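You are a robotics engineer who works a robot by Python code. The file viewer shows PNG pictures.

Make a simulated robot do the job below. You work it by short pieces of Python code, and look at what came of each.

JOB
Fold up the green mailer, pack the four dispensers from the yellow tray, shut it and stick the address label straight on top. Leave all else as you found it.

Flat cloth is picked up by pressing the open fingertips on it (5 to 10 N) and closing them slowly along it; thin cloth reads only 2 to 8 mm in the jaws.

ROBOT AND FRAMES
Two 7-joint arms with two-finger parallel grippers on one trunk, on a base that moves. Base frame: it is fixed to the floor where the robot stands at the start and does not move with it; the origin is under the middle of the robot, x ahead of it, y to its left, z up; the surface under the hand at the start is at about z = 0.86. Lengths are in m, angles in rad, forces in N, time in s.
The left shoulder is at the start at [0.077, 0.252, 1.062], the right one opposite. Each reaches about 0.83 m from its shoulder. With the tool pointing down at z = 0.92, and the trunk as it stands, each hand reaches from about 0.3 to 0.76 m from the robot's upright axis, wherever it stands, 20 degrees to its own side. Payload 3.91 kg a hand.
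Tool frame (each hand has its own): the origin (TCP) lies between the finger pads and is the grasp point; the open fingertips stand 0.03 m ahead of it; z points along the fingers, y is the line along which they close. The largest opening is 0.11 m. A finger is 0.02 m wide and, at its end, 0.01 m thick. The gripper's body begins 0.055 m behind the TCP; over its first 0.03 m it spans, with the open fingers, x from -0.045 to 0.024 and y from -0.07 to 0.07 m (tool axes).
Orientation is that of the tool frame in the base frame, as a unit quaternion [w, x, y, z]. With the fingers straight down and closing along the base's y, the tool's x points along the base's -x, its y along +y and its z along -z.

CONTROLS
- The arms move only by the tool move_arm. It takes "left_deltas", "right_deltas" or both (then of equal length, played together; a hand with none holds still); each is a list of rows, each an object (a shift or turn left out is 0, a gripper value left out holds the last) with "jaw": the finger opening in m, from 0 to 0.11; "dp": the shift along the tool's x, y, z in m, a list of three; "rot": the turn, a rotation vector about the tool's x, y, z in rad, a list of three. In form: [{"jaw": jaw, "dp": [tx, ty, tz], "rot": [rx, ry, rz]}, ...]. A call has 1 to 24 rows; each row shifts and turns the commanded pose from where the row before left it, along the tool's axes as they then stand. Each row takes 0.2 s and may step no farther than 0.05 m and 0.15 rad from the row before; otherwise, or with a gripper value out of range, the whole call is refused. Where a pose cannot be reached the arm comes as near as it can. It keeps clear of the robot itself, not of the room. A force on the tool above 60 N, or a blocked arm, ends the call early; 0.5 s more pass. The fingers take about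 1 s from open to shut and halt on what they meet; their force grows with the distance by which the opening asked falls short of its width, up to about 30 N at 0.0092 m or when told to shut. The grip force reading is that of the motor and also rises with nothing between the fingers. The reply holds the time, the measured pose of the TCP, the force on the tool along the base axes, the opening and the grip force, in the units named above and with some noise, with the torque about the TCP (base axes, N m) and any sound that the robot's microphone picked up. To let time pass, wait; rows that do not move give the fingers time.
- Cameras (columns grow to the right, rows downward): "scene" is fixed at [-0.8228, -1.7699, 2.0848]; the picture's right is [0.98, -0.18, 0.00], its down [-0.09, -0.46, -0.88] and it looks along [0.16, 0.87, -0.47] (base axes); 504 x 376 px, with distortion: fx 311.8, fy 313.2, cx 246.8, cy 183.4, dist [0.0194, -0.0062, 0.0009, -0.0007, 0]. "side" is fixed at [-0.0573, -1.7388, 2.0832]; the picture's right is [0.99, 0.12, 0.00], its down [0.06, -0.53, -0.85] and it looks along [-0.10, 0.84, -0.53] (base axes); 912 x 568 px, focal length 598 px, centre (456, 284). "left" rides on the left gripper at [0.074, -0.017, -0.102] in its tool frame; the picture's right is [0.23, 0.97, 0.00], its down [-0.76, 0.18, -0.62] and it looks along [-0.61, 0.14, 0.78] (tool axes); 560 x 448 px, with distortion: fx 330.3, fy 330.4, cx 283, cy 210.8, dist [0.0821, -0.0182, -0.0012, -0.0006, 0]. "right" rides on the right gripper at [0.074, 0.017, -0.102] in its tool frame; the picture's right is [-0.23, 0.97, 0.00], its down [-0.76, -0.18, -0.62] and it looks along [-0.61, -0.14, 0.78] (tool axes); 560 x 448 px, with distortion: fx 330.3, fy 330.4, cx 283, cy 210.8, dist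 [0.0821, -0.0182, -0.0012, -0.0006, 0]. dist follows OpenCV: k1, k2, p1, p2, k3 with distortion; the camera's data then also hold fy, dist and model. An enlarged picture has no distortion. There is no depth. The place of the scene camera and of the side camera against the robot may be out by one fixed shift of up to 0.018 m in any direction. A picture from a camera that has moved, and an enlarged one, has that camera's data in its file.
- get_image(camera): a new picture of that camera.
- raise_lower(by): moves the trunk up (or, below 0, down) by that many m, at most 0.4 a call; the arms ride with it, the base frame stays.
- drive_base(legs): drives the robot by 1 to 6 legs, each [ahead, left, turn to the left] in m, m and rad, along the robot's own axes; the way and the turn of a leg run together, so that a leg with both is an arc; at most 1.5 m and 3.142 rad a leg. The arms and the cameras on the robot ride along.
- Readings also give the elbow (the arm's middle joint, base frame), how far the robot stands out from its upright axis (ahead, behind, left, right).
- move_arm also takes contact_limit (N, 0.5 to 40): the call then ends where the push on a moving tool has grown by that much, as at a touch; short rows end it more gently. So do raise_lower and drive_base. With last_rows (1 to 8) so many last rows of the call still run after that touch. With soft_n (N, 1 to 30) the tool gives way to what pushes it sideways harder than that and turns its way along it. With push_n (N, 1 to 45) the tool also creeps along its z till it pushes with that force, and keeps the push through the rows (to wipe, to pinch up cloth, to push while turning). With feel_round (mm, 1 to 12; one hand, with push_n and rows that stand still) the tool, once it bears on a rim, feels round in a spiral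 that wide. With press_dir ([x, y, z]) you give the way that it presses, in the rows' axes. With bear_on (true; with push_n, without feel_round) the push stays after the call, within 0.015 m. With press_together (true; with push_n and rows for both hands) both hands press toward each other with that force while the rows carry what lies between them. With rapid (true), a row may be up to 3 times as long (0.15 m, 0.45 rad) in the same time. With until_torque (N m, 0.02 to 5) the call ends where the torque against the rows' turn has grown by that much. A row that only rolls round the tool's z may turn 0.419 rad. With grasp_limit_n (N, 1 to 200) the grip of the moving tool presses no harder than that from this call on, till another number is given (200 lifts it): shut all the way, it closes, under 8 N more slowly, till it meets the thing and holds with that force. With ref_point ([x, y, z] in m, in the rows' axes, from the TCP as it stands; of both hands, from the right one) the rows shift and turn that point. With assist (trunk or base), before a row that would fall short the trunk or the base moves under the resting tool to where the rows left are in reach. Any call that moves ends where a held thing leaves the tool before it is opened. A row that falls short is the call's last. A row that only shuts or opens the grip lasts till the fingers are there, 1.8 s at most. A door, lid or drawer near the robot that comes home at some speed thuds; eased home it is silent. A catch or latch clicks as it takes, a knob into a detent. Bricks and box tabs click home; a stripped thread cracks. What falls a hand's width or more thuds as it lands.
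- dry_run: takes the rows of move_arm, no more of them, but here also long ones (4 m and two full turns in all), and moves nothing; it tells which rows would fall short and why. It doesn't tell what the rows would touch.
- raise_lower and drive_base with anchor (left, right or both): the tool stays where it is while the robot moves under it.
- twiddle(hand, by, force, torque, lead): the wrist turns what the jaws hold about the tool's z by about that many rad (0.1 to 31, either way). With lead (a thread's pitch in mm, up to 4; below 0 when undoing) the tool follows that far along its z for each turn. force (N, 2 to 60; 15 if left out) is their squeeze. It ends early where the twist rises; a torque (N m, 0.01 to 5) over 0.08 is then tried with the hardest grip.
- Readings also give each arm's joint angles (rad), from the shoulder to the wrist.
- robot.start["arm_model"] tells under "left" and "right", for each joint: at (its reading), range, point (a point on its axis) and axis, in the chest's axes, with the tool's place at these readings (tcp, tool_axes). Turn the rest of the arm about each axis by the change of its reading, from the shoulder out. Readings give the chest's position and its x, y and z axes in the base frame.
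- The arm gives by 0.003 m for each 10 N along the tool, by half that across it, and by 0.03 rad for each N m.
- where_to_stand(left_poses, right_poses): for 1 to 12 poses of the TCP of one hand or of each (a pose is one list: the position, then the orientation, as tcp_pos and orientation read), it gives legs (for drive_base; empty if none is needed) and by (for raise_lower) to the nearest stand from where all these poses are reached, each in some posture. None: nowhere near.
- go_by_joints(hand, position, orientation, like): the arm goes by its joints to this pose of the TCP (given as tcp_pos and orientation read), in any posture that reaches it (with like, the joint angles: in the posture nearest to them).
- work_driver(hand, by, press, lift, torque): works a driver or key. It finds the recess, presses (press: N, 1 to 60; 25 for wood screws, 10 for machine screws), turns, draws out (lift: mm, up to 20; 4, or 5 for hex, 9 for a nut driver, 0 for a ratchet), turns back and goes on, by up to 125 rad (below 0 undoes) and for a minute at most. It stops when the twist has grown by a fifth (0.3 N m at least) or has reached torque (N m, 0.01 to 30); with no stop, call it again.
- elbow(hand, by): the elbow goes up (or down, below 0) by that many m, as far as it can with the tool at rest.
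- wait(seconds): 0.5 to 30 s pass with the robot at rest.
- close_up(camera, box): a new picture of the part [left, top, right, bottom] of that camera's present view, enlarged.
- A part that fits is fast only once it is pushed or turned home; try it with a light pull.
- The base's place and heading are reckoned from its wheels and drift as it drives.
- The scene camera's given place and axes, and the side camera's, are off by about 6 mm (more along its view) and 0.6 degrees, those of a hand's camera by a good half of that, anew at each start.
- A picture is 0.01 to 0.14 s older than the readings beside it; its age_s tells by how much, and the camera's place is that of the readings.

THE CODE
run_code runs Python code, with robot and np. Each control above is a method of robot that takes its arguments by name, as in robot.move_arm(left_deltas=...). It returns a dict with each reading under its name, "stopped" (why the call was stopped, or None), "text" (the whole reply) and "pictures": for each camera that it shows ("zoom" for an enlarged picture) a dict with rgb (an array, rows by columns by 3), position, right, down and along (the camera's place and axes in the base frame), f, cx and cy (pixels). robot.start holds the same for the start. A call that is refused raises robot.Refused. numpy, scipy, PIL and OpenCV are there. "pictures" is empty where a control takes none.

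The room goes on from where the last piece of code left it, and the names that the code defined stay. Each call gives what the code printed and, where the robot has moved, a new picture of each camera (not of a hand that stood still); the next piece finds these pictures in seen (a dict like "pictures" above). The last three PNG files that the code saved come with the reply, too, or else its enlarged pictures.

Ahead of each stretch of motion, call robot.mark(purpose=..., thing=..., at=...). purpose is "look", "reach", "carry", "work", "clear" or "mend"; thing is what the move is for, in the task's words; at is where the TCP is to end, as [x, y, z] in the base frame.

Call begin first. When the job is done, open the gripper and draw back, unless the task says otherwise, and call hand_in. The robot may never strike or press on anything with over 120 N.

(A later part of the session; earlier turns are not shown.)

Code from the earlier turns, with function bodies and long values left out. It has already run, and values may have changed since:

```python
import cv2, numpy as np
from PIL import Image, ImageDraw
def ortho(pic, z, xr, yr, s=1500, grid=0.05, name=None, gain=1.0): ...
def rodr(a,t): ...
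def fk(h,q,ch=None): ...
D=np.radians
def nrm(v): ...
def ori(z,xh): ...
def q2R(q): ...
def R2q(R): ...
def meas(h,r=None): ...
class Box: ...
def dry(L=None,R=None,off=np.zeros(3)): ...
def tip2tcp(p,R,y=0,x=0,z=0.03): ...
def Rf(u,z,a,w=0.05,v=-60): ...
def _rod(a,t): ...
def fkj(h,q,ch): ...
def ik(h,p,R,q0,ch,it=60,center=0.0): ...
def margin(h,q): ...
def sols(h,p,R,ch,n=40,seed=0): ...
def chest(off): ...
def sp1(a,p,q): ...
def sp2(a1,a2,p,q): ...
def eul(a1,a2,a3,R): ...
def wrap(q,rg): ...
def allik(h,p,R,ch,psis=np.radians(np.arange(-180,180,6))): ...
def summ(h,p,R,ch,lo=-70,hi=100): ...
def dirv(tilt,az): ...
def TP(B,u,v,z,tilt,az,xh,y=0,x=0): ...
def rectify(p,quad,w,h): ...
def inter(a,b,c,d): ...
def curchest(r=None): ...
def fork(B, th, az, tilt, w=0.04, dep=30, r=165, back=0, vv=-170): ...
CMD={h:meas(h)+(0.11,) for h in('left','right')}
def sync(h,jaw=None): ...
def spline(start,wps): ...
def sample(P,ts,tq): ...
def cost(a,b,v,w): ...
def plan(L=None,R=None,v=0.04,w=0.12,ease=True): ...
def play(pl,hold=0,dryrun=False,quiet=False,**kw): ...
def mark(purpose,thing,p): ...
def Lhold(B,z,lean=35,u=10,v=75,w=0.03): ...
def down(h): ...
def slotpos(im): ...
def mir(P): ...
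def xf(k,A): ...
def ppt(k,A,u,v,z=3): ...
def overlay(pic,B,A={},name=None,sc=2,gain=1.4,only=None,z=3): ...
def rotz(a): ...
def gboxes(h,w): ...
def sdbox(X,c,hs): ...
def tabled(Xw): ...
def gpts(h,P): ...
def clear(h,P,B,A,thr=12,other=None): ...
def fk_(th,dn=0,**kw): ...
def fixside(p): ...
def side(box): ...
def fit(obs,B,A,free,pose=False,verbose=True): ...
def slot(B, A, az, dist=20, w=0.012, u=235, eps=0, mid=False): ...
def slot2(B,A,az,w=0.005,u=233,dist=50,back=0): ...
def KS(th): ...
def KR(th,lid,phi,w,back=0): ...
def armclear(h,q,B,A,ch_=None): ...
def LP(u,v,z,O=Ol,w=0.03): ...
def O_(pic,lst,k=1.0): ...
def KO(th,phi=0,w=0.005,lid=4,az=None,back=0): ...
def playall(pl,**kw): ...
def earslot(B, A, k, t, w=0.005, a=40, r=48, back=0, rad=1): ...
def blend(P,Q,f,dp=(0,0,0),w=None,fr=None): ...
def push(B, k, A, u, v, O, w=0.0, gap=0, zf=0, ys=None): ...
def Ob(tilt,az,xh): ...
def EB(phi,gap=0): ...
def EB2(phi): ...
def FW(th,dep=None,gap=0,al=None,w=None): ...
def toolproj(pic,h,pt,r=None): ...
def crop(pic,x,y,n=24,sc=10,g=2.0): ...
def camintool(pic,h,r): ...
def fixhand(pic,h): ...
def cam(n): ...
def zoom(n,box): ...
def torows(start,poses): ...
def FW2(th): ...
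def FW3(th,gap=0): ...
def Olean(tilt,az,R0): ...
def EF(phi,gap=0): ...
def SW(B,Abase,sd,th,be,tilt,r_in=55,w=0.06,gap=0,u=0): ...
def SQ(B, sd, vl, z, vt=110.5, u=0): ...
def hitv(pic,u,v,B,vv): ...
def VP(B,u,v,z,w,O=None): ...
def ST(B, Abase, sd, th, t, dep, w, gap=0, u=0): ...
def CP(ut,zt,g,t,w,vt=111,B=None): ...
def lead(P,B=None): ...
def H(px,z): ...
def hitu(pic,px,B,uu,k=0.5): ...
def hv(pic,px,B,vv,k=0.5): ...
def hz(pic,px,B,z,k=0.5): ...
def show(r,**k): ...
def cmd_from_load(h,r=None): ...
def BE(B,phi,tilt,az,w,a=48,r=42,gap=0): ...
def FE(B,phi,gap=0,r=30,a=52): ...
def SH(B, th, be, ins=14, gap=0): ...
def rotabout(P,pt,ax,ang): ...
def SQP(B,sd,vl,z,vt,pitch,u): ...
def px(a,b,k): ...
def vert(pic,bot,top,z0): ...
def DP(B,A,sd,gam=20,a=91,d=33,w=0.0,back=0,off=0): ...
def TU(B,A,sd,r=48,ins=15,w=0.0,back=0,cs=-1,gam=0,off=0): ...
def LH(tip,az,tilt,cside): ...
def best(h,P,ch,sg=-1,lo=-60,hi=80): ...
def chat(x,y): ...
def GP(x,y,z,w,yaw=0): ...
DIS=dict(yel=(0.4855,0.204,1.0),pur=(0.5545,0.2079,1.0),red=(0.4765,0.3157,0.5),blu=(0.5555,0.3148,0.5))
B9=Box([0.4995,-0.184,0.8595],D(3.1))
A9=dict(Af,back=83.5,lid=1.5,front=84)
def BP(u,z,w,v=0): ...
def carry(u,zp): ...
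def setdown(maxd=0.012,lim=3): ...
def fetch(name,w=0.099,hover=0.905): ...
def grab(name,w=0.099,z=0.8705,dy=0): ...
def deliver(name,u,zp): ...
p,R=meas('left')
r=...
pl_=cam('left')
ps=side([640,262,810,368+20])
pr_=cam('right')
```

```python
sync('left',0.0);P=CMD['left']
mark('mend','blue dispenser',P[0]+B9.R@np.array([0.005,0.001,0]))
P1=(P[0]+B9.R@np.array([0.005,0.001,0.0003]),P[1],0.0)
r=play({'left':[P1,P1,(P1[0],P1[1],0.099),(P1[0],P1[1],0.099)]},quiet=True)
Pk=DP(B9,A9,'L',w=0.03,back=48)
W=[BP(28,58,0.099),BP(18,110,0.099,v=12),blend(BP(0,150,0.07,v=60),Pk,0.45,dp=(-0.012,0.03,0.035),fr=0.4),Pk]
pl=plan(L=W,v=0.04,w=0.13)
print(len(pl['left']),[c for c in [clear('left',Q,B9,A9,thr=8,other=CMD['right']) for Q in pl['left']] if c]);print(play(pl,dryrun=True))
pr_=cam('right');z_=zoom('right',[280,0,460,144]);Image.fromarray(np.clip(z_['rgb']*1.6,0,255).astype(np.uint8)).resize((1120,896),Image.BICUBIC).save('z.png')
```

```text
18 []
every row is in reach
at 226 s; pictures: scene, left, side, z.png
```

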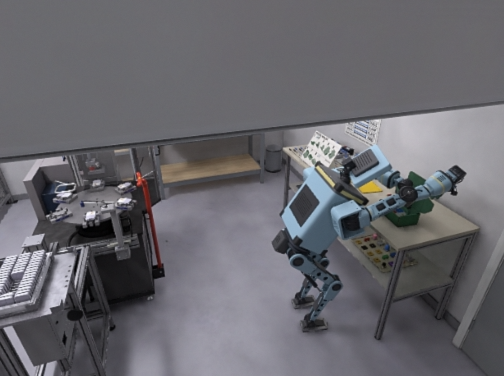

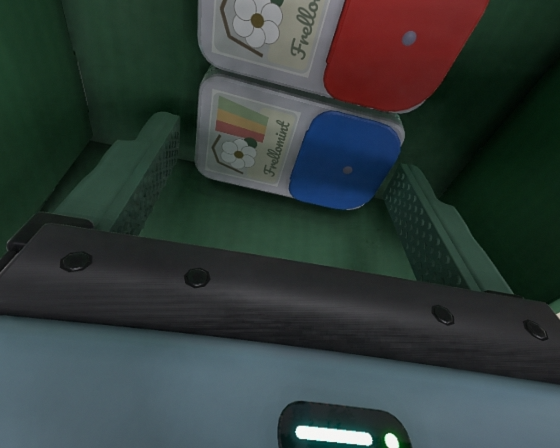

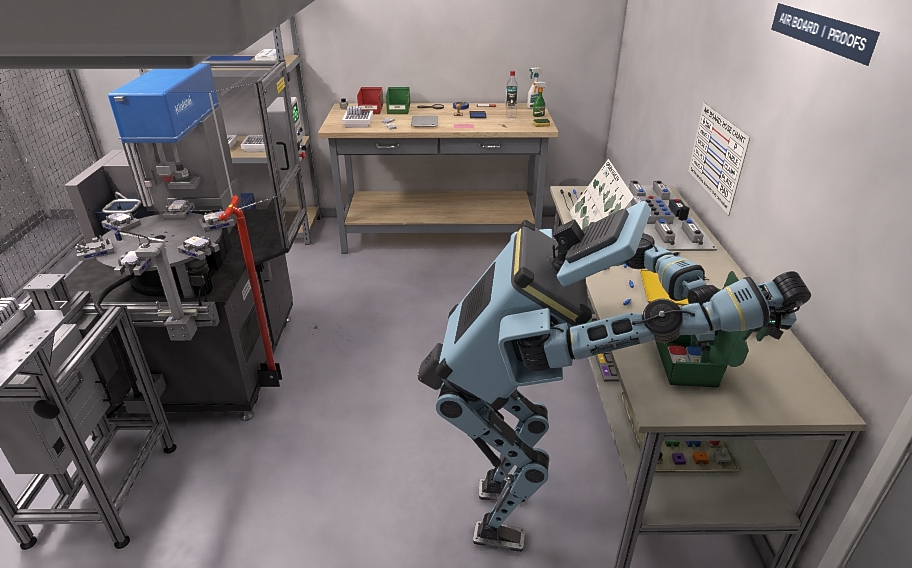

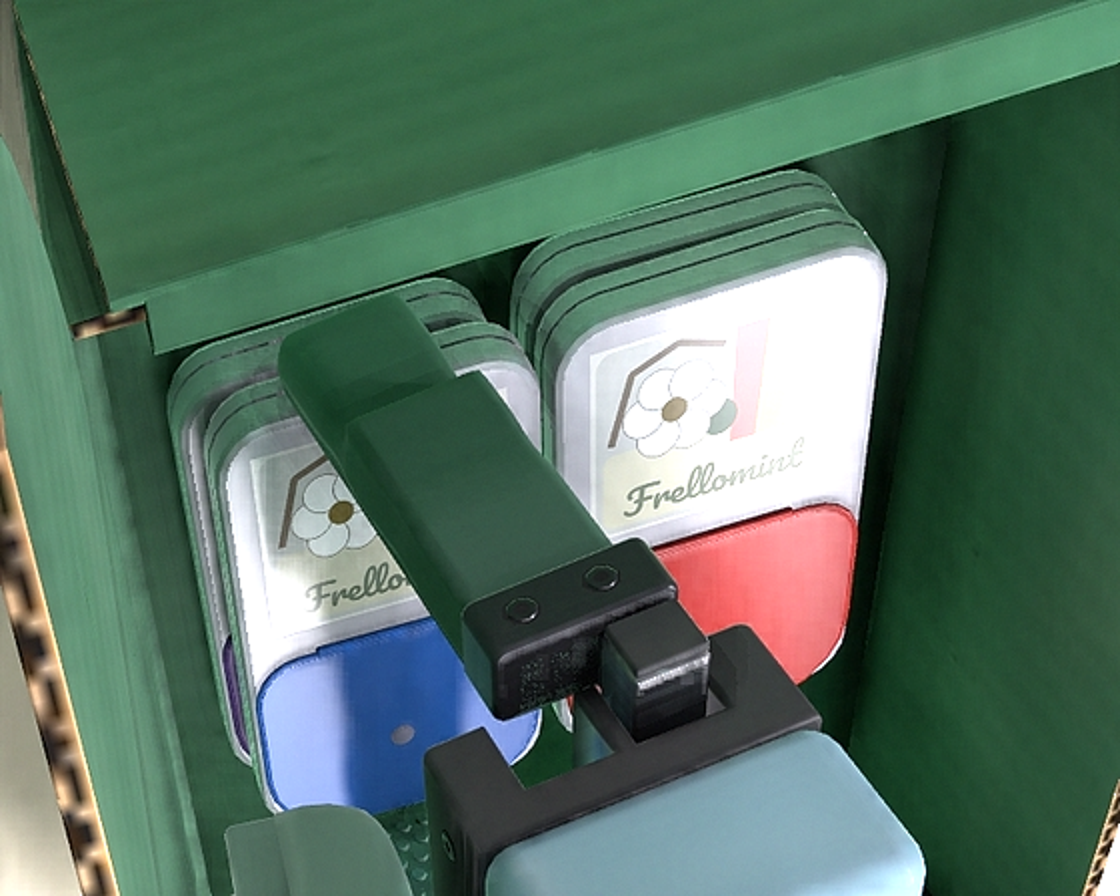

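```python
mark('reach','left dust flap of the green mailer',Pk[0])
r=play(pl)
pl_=cam('left');overlay(pl_,B9,A9,'l.png',sc=2,gain=1.3)
pr_=cam('right');overlay(pr_,B9,A9,'r.png',sc=2,gain=1.3)
ps=side([640,262,810,388]);overlay(ps,B9,A9,'s.png',sc=1.5,gain=1.6)
```

```text
t 229.7 stopped: None
  left [0.5893, -0.0225, 1.1046] [-0.5, -0.3, 1.1] [0.0, -0.03, -0.01] 0.0305 0.0 [2.417, 0.236, -1.283, 0.651, 1.826, -1.894, -0.932]
  right [0.6014, -0.3405, 1.1086] [-0.5, 0.7, 0.3] [0.01, -0.03, 0.01] 0.0281 0.0 [2.45, 0.049, -0.965, 0.187, 1.403, -2.014, -1.321]
  >> left joints allow a turn about the tool's z of: [2.094, -4.014]
  err left [ 1.8 -0.7 -1.5] [0.1 0.4 0.2]
at 230 s; pictures: scene, left, side, l.png, r.png, s.png
```

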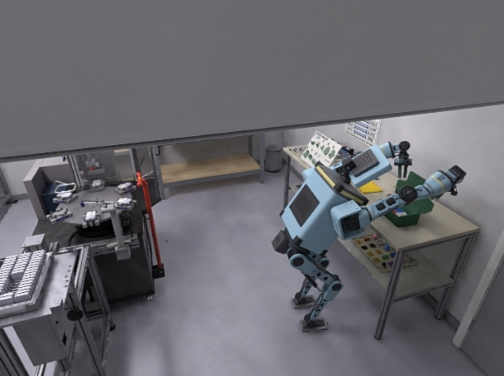

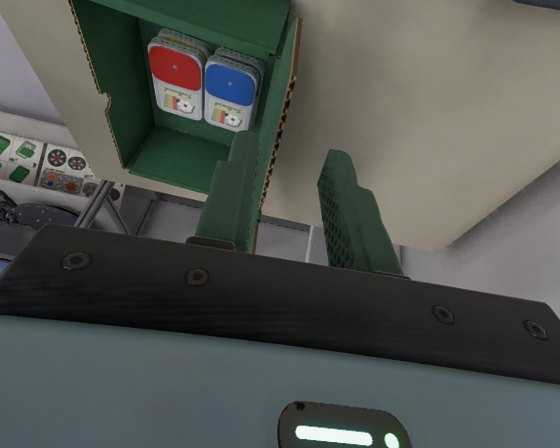

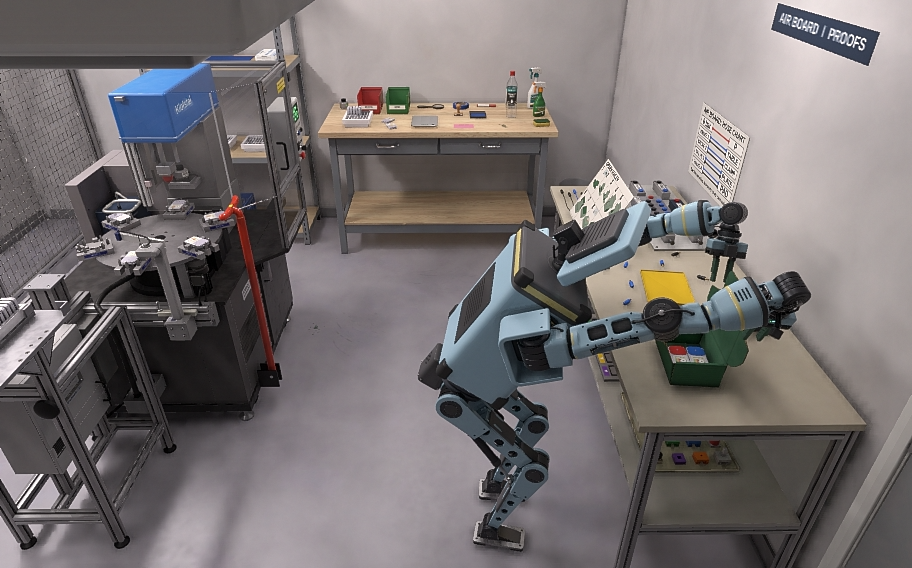

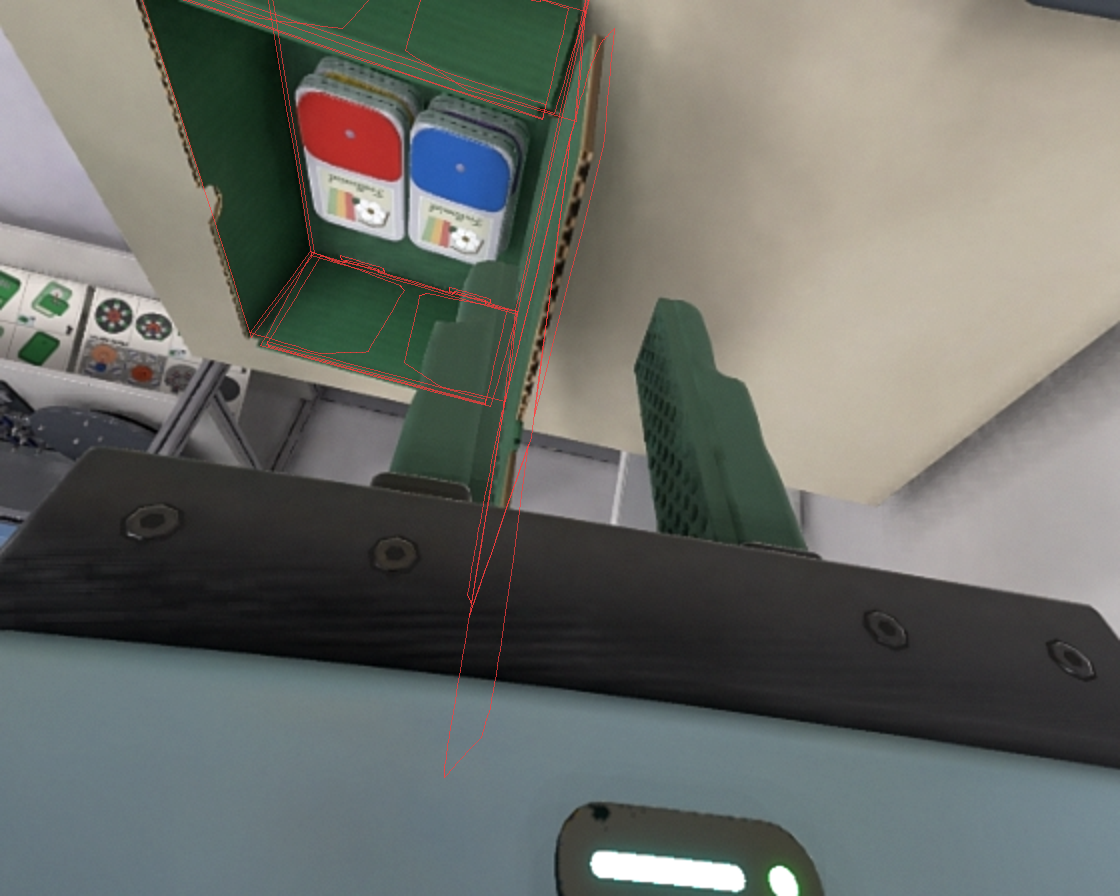

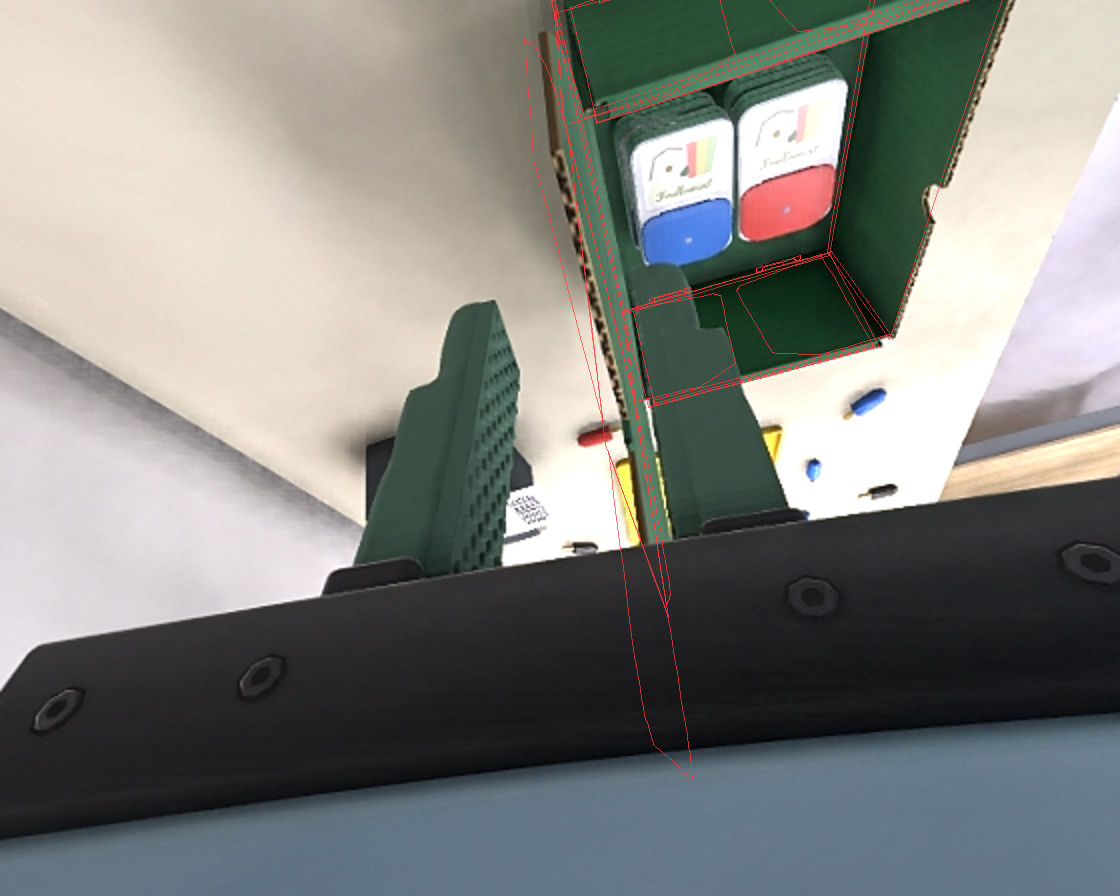

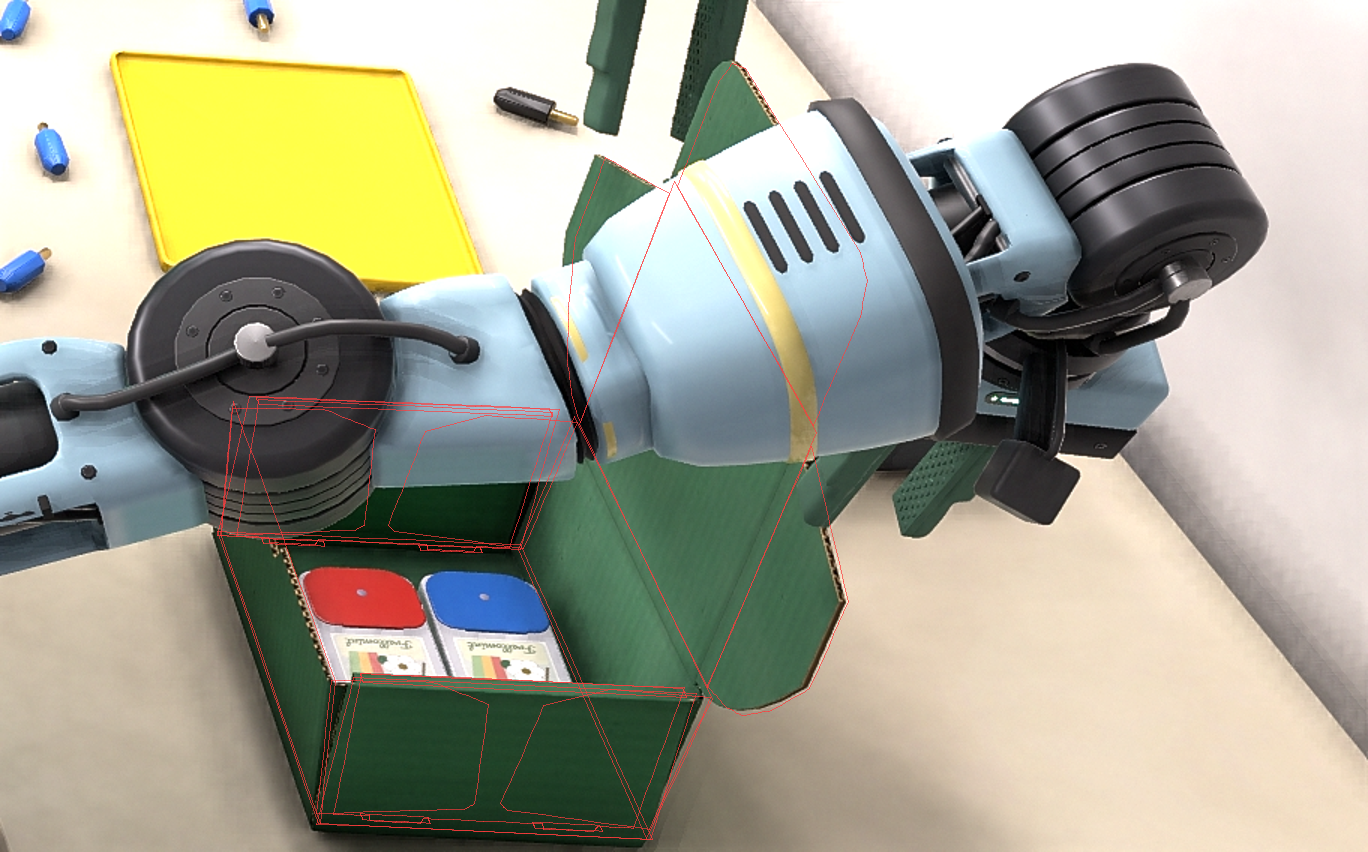

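```python
obs=O_(pl_,[('dustL',(261,170,1.5),(586,154)),('dustL',(215,170,1.5),(599,36)),('dustL',(287,98,1.5),(521,424)),('front',(-154.5,-105,1.5),(248,336)),('outL',(73,191.5,0),(558,110)),('base',(-71,-99.5,3),(314,252))],0.5)+O_(pr_,[('dustR',(261,-170,1.5),(557,152)),('dustR',(215,-170,1.5),(544,33)),('dustR',(287,-98,1.5),(623,420)),('front',(-154.5,105,1.5),(893,338)),('outR',(73,-191.5,0),(586,111)),('base',(-71,99.5,3),(829,253))],0.5)
B10,A10=fit(obs,B9,dict(A9,dustL=0),['back','lid','front','dustL','dustR'],pose=True)
def both(Aa,**k): return DP(B10,Aa,'L',**k),DP(B10,Aa,'R',**k)
seq=[dict(A10,dustL=f,dustR=f,lid=l) for f,l in((1,A10['lid']),(25,1),(50,0),(75,0),(95,1),(97,8),(96,20),(94,35),(93,48),(92,56))]
for Aa in seq:
    a,b=both(Aa,w=0.003)
    pts=[ppt('dustL',Aa,*q,0) for q in [(160,116),(168,132),(187,151),(215,170)]]
    print(Aa['dustL'],round(Aa['lid']),clear('left',a,B10,Aa,thr=7,other=b),'|',clear('right',b,B10,Aa,thr=7),[tuple(p.round().astype(int)) for p in pts[:2]])
WL=[both(A10,w=0.025)[0]]+[both(Aa)[0] for Aa in seq[1:]];WR=[both(A10,w=0.025)[1]]+[both(Aa)[1] for Aa in seq[1:]]
print(play(plan(L=WL,R=WR),dryrun=True))
```

```text
{'back': 87.2, 'lid': -1.7, 'earBL': 90.0, 'dustR': 0.3, 'earBR': 90.0, 'front': 83.3, 'earFR': 90.0, 'earFL': 90.0, 'outR': 90.0, 'stripR': 88.0, 'inR': 92.0, 'outL': 90.0, 'stripL': 88.0, 'inL': 91.0, 'dustL': -0.0} [ 0.4999 -0.1846  0.8595] 2.86 res mm [[0.1, -1.7], [0.6, -1.9], [-0.4, -2.6], [-0.5, 0.5], [-0.1, -0.1], [-0.6, -2.6], [-0.0, -0.8], [-0.4, -1.2], [-1.1, -0.5], [-0.3, -0.1], [-1.2, -1.0], [-1.5, -3.5]]
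1 -2 f+/dustL -0, f-/dustL -0 | f+/dustR -0, f-/dustR -0 [(np.int64(79), np.int64(116), np.int64(88)), (np.int64(79), np.int64(132), np.int64(96))]
25 1 f+/dustL -0, f-/dustL -0 | f+/dustR -0, f-/dustR -0 [(np.int64(71), np.int64(115), np.int64(89)), (np.int64(64), np.int64(129), np.int64(97))]
50 0 f+/dustL -0, f-/dustL -0 | f+/dustR -0, f-/dustR -0 [(np.int64(64), np.int64(111), np.int64(89)), (np.int64(52), np.int64(121), np.int64(98))]
75 0 f+/dustL -0, f-/dustL -0 | f+/dustR -0, f-/dustR -0 [(np.int64(60), np.int64(104), np.int64(89)), (np.int64(45), np.int64(108), np.int64(98))]
95 1 f+/dustL -0, f-/dustL -0, hands 39 | f+/dustR -0, f-/dustR -0 [(np.int64(59), np.int64(97), np.int64(89)), (np.int64(43), np.int64(96), np.int64(97))]
97 8 f+/dustL -0, f-/dustL -0, hands 33 | f+/dustR -0, f-/dustR -0 [(np.int64(58), np.int64(97), np.int64(87)), (np.int64(42), np.int64(95), np.int64(93))]
96 20 f+/dustL -0, f-/dustL -0, hands 36 | f+/dustR -0, f-/dustR -0 [(np.int64(58), np.int64(97), np.int64(83)), (np.int64(40), np.int64(95), np.int64(86))]
94 35 f+/dustL -0, f-/dustL -0 | f+/dustR -0, f-/dustR -0 [(np.int64(59), np.int64(98), np.int64(78)), (np.int64(41), np.int64(97), np.int64(76))]
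93 48 f+/dustL -0, f-/dustL -0 | f+/dustR -0, f-/dustR -0 [(np.int64(60), np.int64(98), np.int64(74)), (np.int64(43), np.int64(97), np.int64(68))]
92 56 f+/dustL -0, f-/dustL -0 | f+/dustR -0, f-/dustR -0 [(np.int64(62), np.int64(98), np.int64(72)), (np.int64(46), np.int64(98), np.int64(64))]
every row is in reach
at 230 s; pictures: scene, side
```

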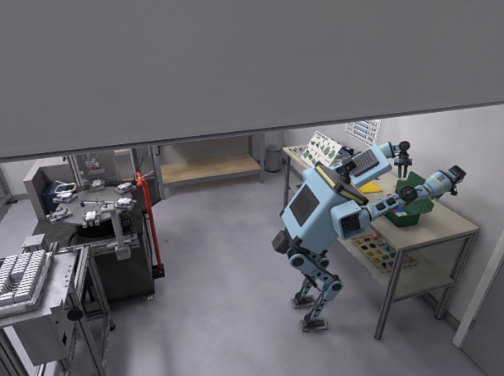

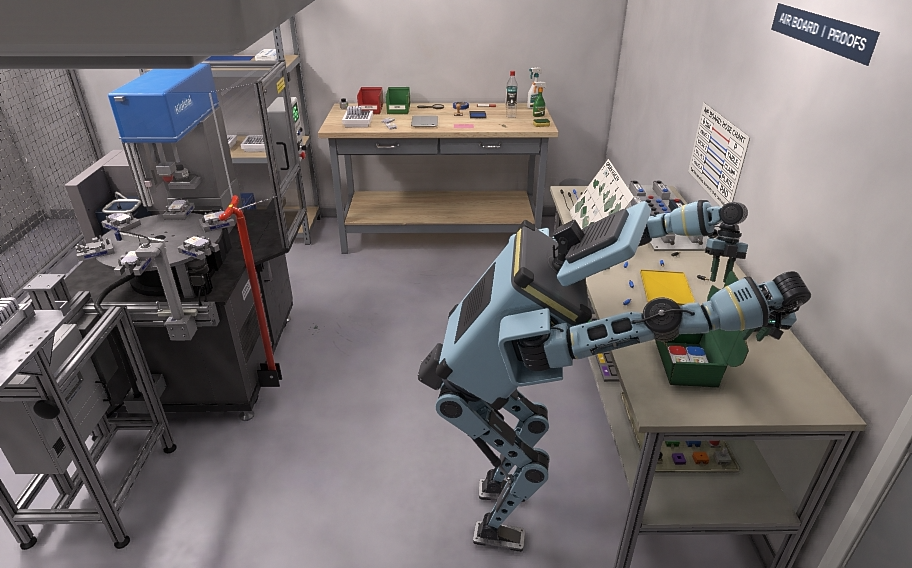

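```python
A10.update(back=85.8,lid=-0.2,dustL=0,dustR=0)
sync('left',0.0305);sync('right',0.028)
a,b=both(A10,w=0.016);a0,b0=both(A10,w=0.024,back=24)
mark('reach','dust flaps of the green mailer',a[0])
r=play(plan(L=[a0,a],R=[b0,b],v=0.018))
r=play({'left':[(a[0],a[1],0.0)]*2,'right':[(b[0],b[1],0.0)]*2},grasp_limit_n=13)
if 0.001<r['left_finger_gap']<0.004 and 0.001<r['right_finger_gap']<0.004:
    seq=[dict(A10,dustL=f,dustR=f,lid=l) for f,l in((25,-2),(50,-3),(75,-3),(97,-1.5))]
    WL=[both(Aa)[0] for Aa in seq];WR=[both(Aa)[1] for Aa in seq]
    mark('work','dust flaps of the green mailer',WL[-1][0])
    r=play(plan(L=WL,R=WR,v=0.02,w=0.115))
    Aa=seq[-1]
else: Aa=A10
pl_=cam('left');overlay(pl_,B10,Aa,'l.png',sc=2,gain=1.5)
pr_=cam('right');overlay(pr_,B10,Aa,'r.png',sc=2,gain=1.4)
ps=side([640,282,810,398]);overlay(ps,B10,Aa,'s.png',sc=1.5,gain=1.6)
```

```text
t 231.3 stopped: None
  left [0.579, -0.0391, 1.0616] [-0.6, 0.1, 0.2] [0.01, 0.0, 0.0] 0.0158 0.0 [2.328, 0.326, -1.3, 0.911, 1.84, -1.775, -0.817]
  right [0.596, -0.3197, 1.0606] [0.6, -0.4, -0.7] [0.02, -0.02, 0.0] 0.0204 0.1 [2.276, 0.248, -1.091, 0.717, 1.628, -1.915, -1.03]
  >> left joints allow a turn about the tool's z of: [2.094, -3.84] | right joints allow a turn about the tool's z of: [4.014, -1.92]
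  err left [-1.9  0.5 -0. ] [-0.  -0.2 -0.1]
  err right [ 1.   1.1 -1. ] [-0.2 -0.2 -0.3]
t 233.0 stopped: None
  left [0.5788, -0.039, 1.0618] [-0.6, -0.2, -0.7] [0.01, 0.04, 0.01] 0.0024 12.7 [2.328, 0.326, -1.3, 0.909, 1.841, -1.777, -0.817]
  right [0.5964, -0.3197, 1.0608] [-1.6, 0.1, -0.3] [-0.04, 0.07, 0.06] 0.0023 13.2 [2.278, 0.243, -1.093, 0.703, 1.628, -1.916, -1.037]
  >> left joints allow a turn about the tool's z of: [2.094, -3.84] | right joints allow a turn about the tool's z of: [4.014, -1.92]
  err left [-2.1  0.6  0.2] [ 0.1 -0.1 -0.1]
  err right [ 1.4  1.1 -0.8] [-0.2 -0.1 -0.3]
t 236.6 stopped: None
  left [0.5441, -0.0891, 1.0649] [-0.5, -1.4, 1.8] [-0.05, 0.03, -0.12] 0.0025 13.1 [2.505, 0.279, -1.552, 1.299, 1.641, -1.696, 1.178]
  right [0.5532, -0.274, 1.0649] [-0.4, 0.1, -0.5] [-0.01, 0.0, 0.12] 0.0026 12.2 [2.361, 0.325, -1.328, 1.304, 1.471, -1.813, 1.03]
  >> left joints allow a turn about the tool's z of: [4.189, -1.745] | right joints allow a turn about the tool's z of: [1.92, -4.014]
  err left [ 0.7  1.  -0.7] [-0.  -0.1 -0.5]
  err right [ 0.6  0.3 -0.7] [ 0.3 -0.1  0.1]
at 237 s; pictures: scene, right, left, side, l.png, r.png, s.png
```

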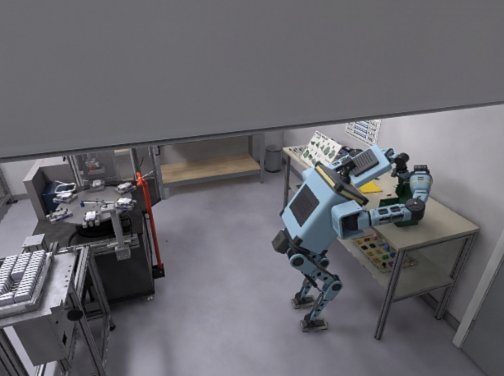

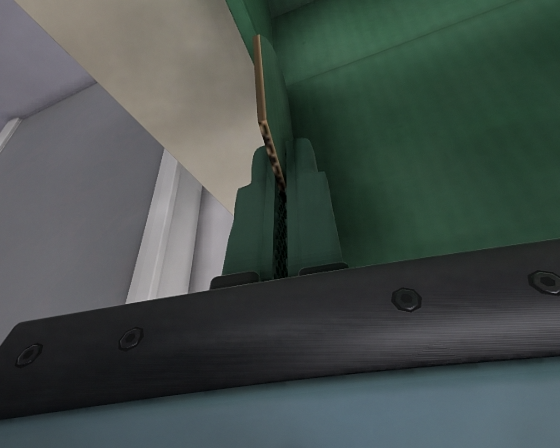

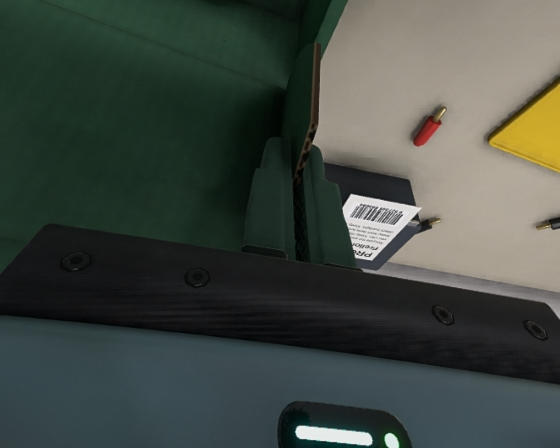

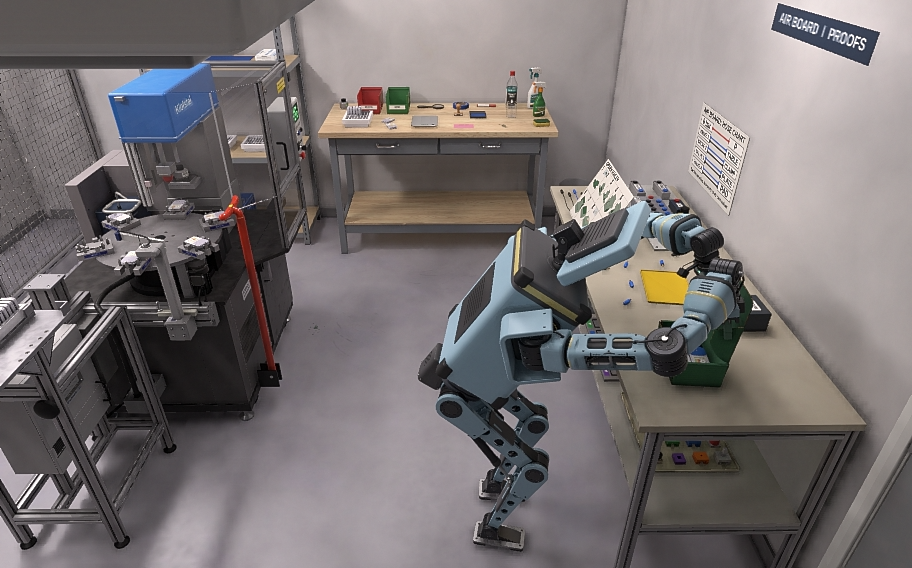

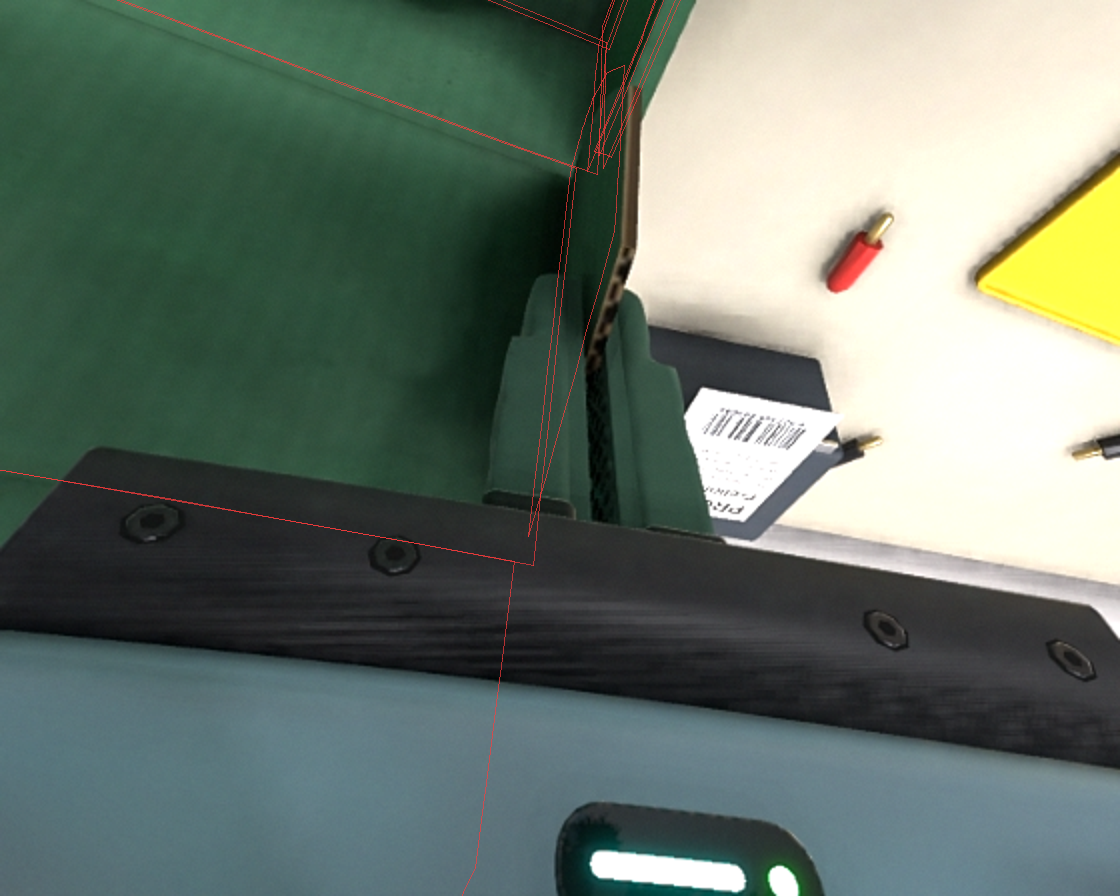

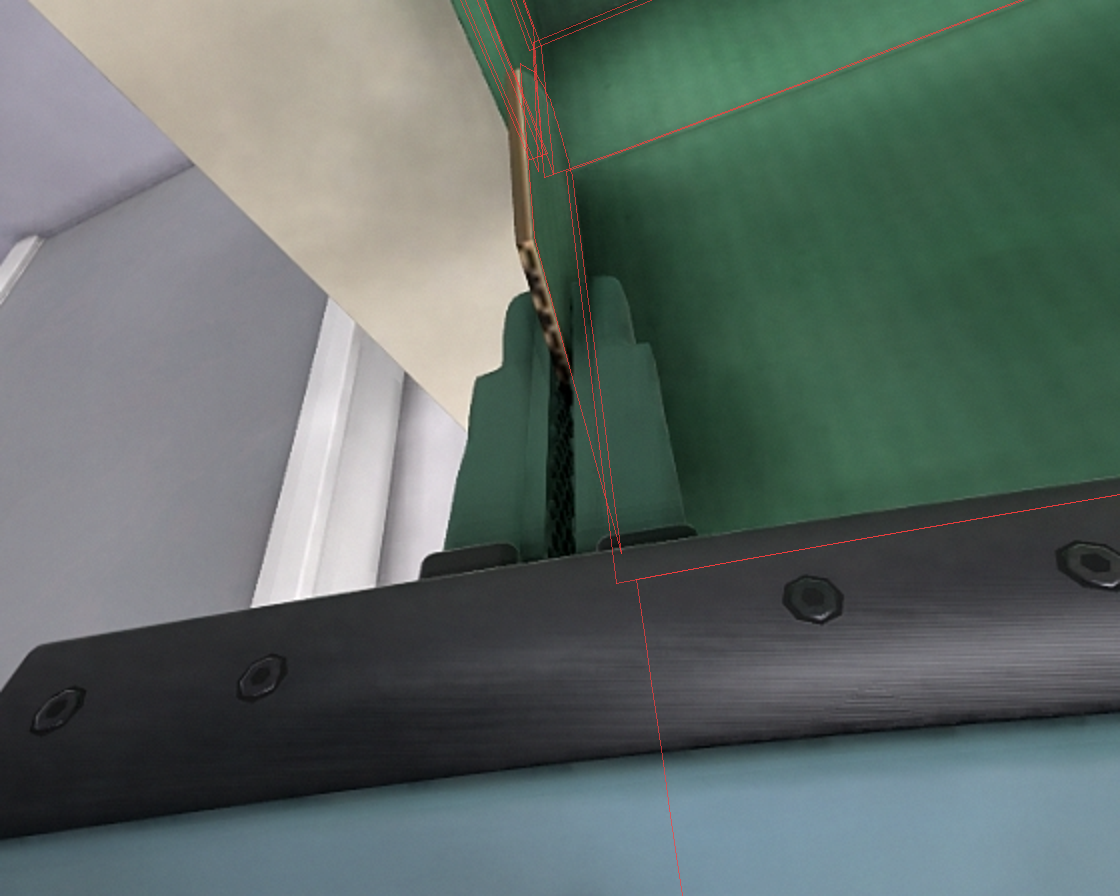

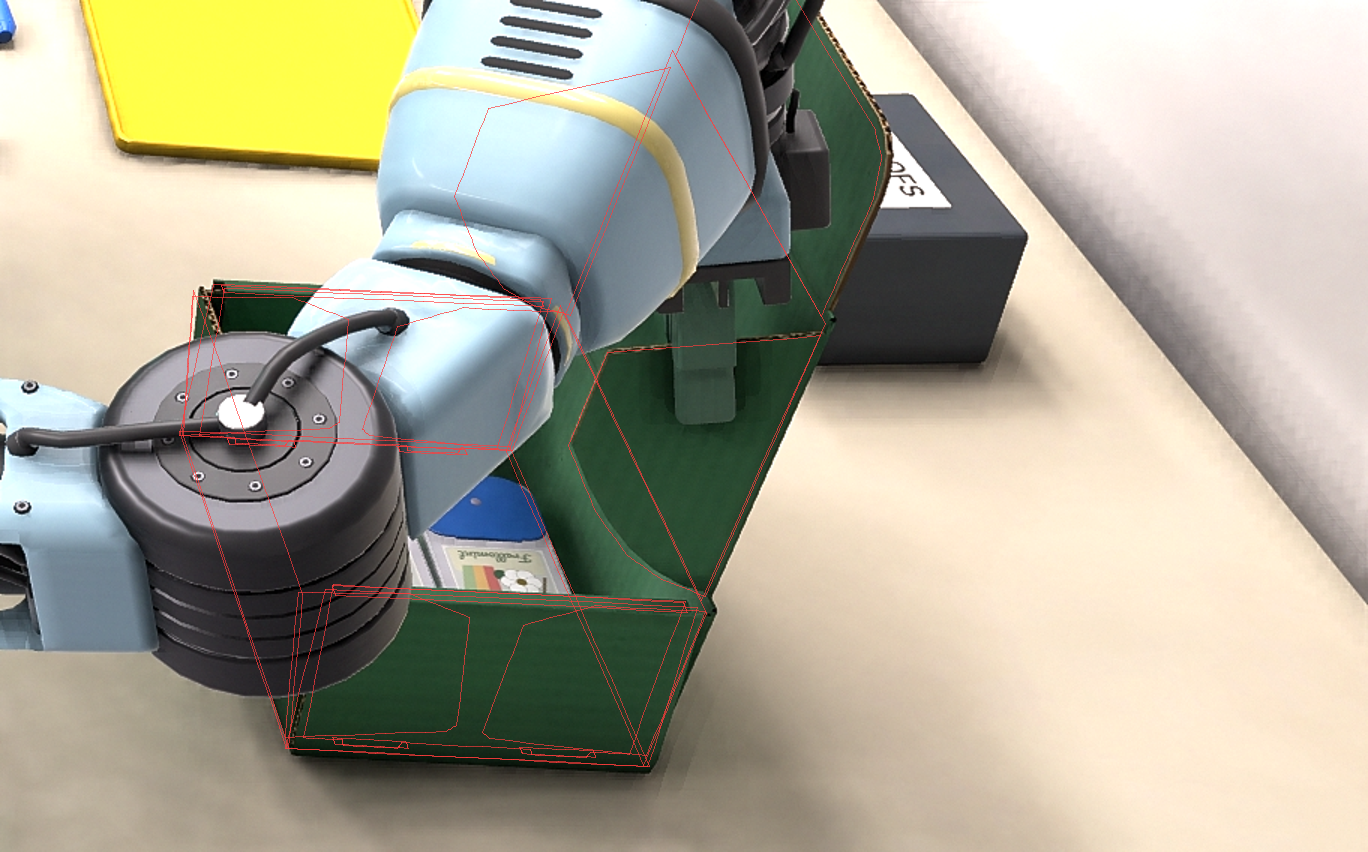

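```python
labL=zoom('left',[320,150,450,280])
Hh=B10.P(*(ppt('back',A10,155,0,1.5)+np.array([2.5,0,0])));axv=-B10.R[:,1]
def lidpose(al,f,sh):
    Aa=dict(A10,dustL=f,dustR=f,lid=-1.5);out=[]
    for P in both(Aa):
        Q=rotabout(P,Hh,axv,D(al));out.append((Q[0]-B10.R[:,0]*sh/1000,Q[1],0.0))
    return out
sq=[lidpose(*a) for a in[(12,97,1),(26,96,2.5),(41,94,4),(57,92.5,4.5)]]
Ae=dict(A10,back=87,lid=54.3,dustL=92.5,dustR=92.5)
print(clear('left',(sq[-1][0][0],sq[-1][0][1],0.003),B10,Ae,thr=10,other=sq[-1][1]))
mark('work','lid of the green mailer',sq[-1][0][0])
r=play(plan(L=[a for a,b in sq],R=[b for a,b in sq],v=0.02,w=0.1))
pl_=cam('left');overlay(pl_,B10,Ae,'l.png',sc=2,gain=1.5)
pr_=cam('right');overlay(pr_,B10,Ae,'r.png',sc=2,gain=1.4)
ps=side([640,282,810,398]);overlay(ps,B10,Ae,'s.png',sc=1.5,gain=1.6)
```

```text
f+/dustL 0, f-/dustL -0
t 239.2 stopped: None
  left [0.4501, -0.09, 0.9805] [1.2, -0.9, 2.9] [0.09, 0.0, -0.09] 0.0025 13.0 [2.468, 0.379, -1.936, 2.318, 0.508, -1.768, 2.086]
  right [0.4611, -0.2818, 0.9816] [1.1, 2.0, 1.7] [-0.11, -0.31, 0.13] 0.0026 13.5 [2.169, 0.639, -1.663, 2.384, 0.293, -1.679, 1.716]
  >> left joints allow a turn about the tool's z of: [5.585, -2.618] | right joints allow a turn about the tool's z of: [2.793, -5.411]
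  err left [-0.7  1.4 -1. ] [ 0.1 -0.6 -0.2]
  err right [0.8 0.5 0.1] [ 0.  -0.4  0.3]
at 239 s; pictures: scene, right, left, side, l.png, r.png, s.png
```

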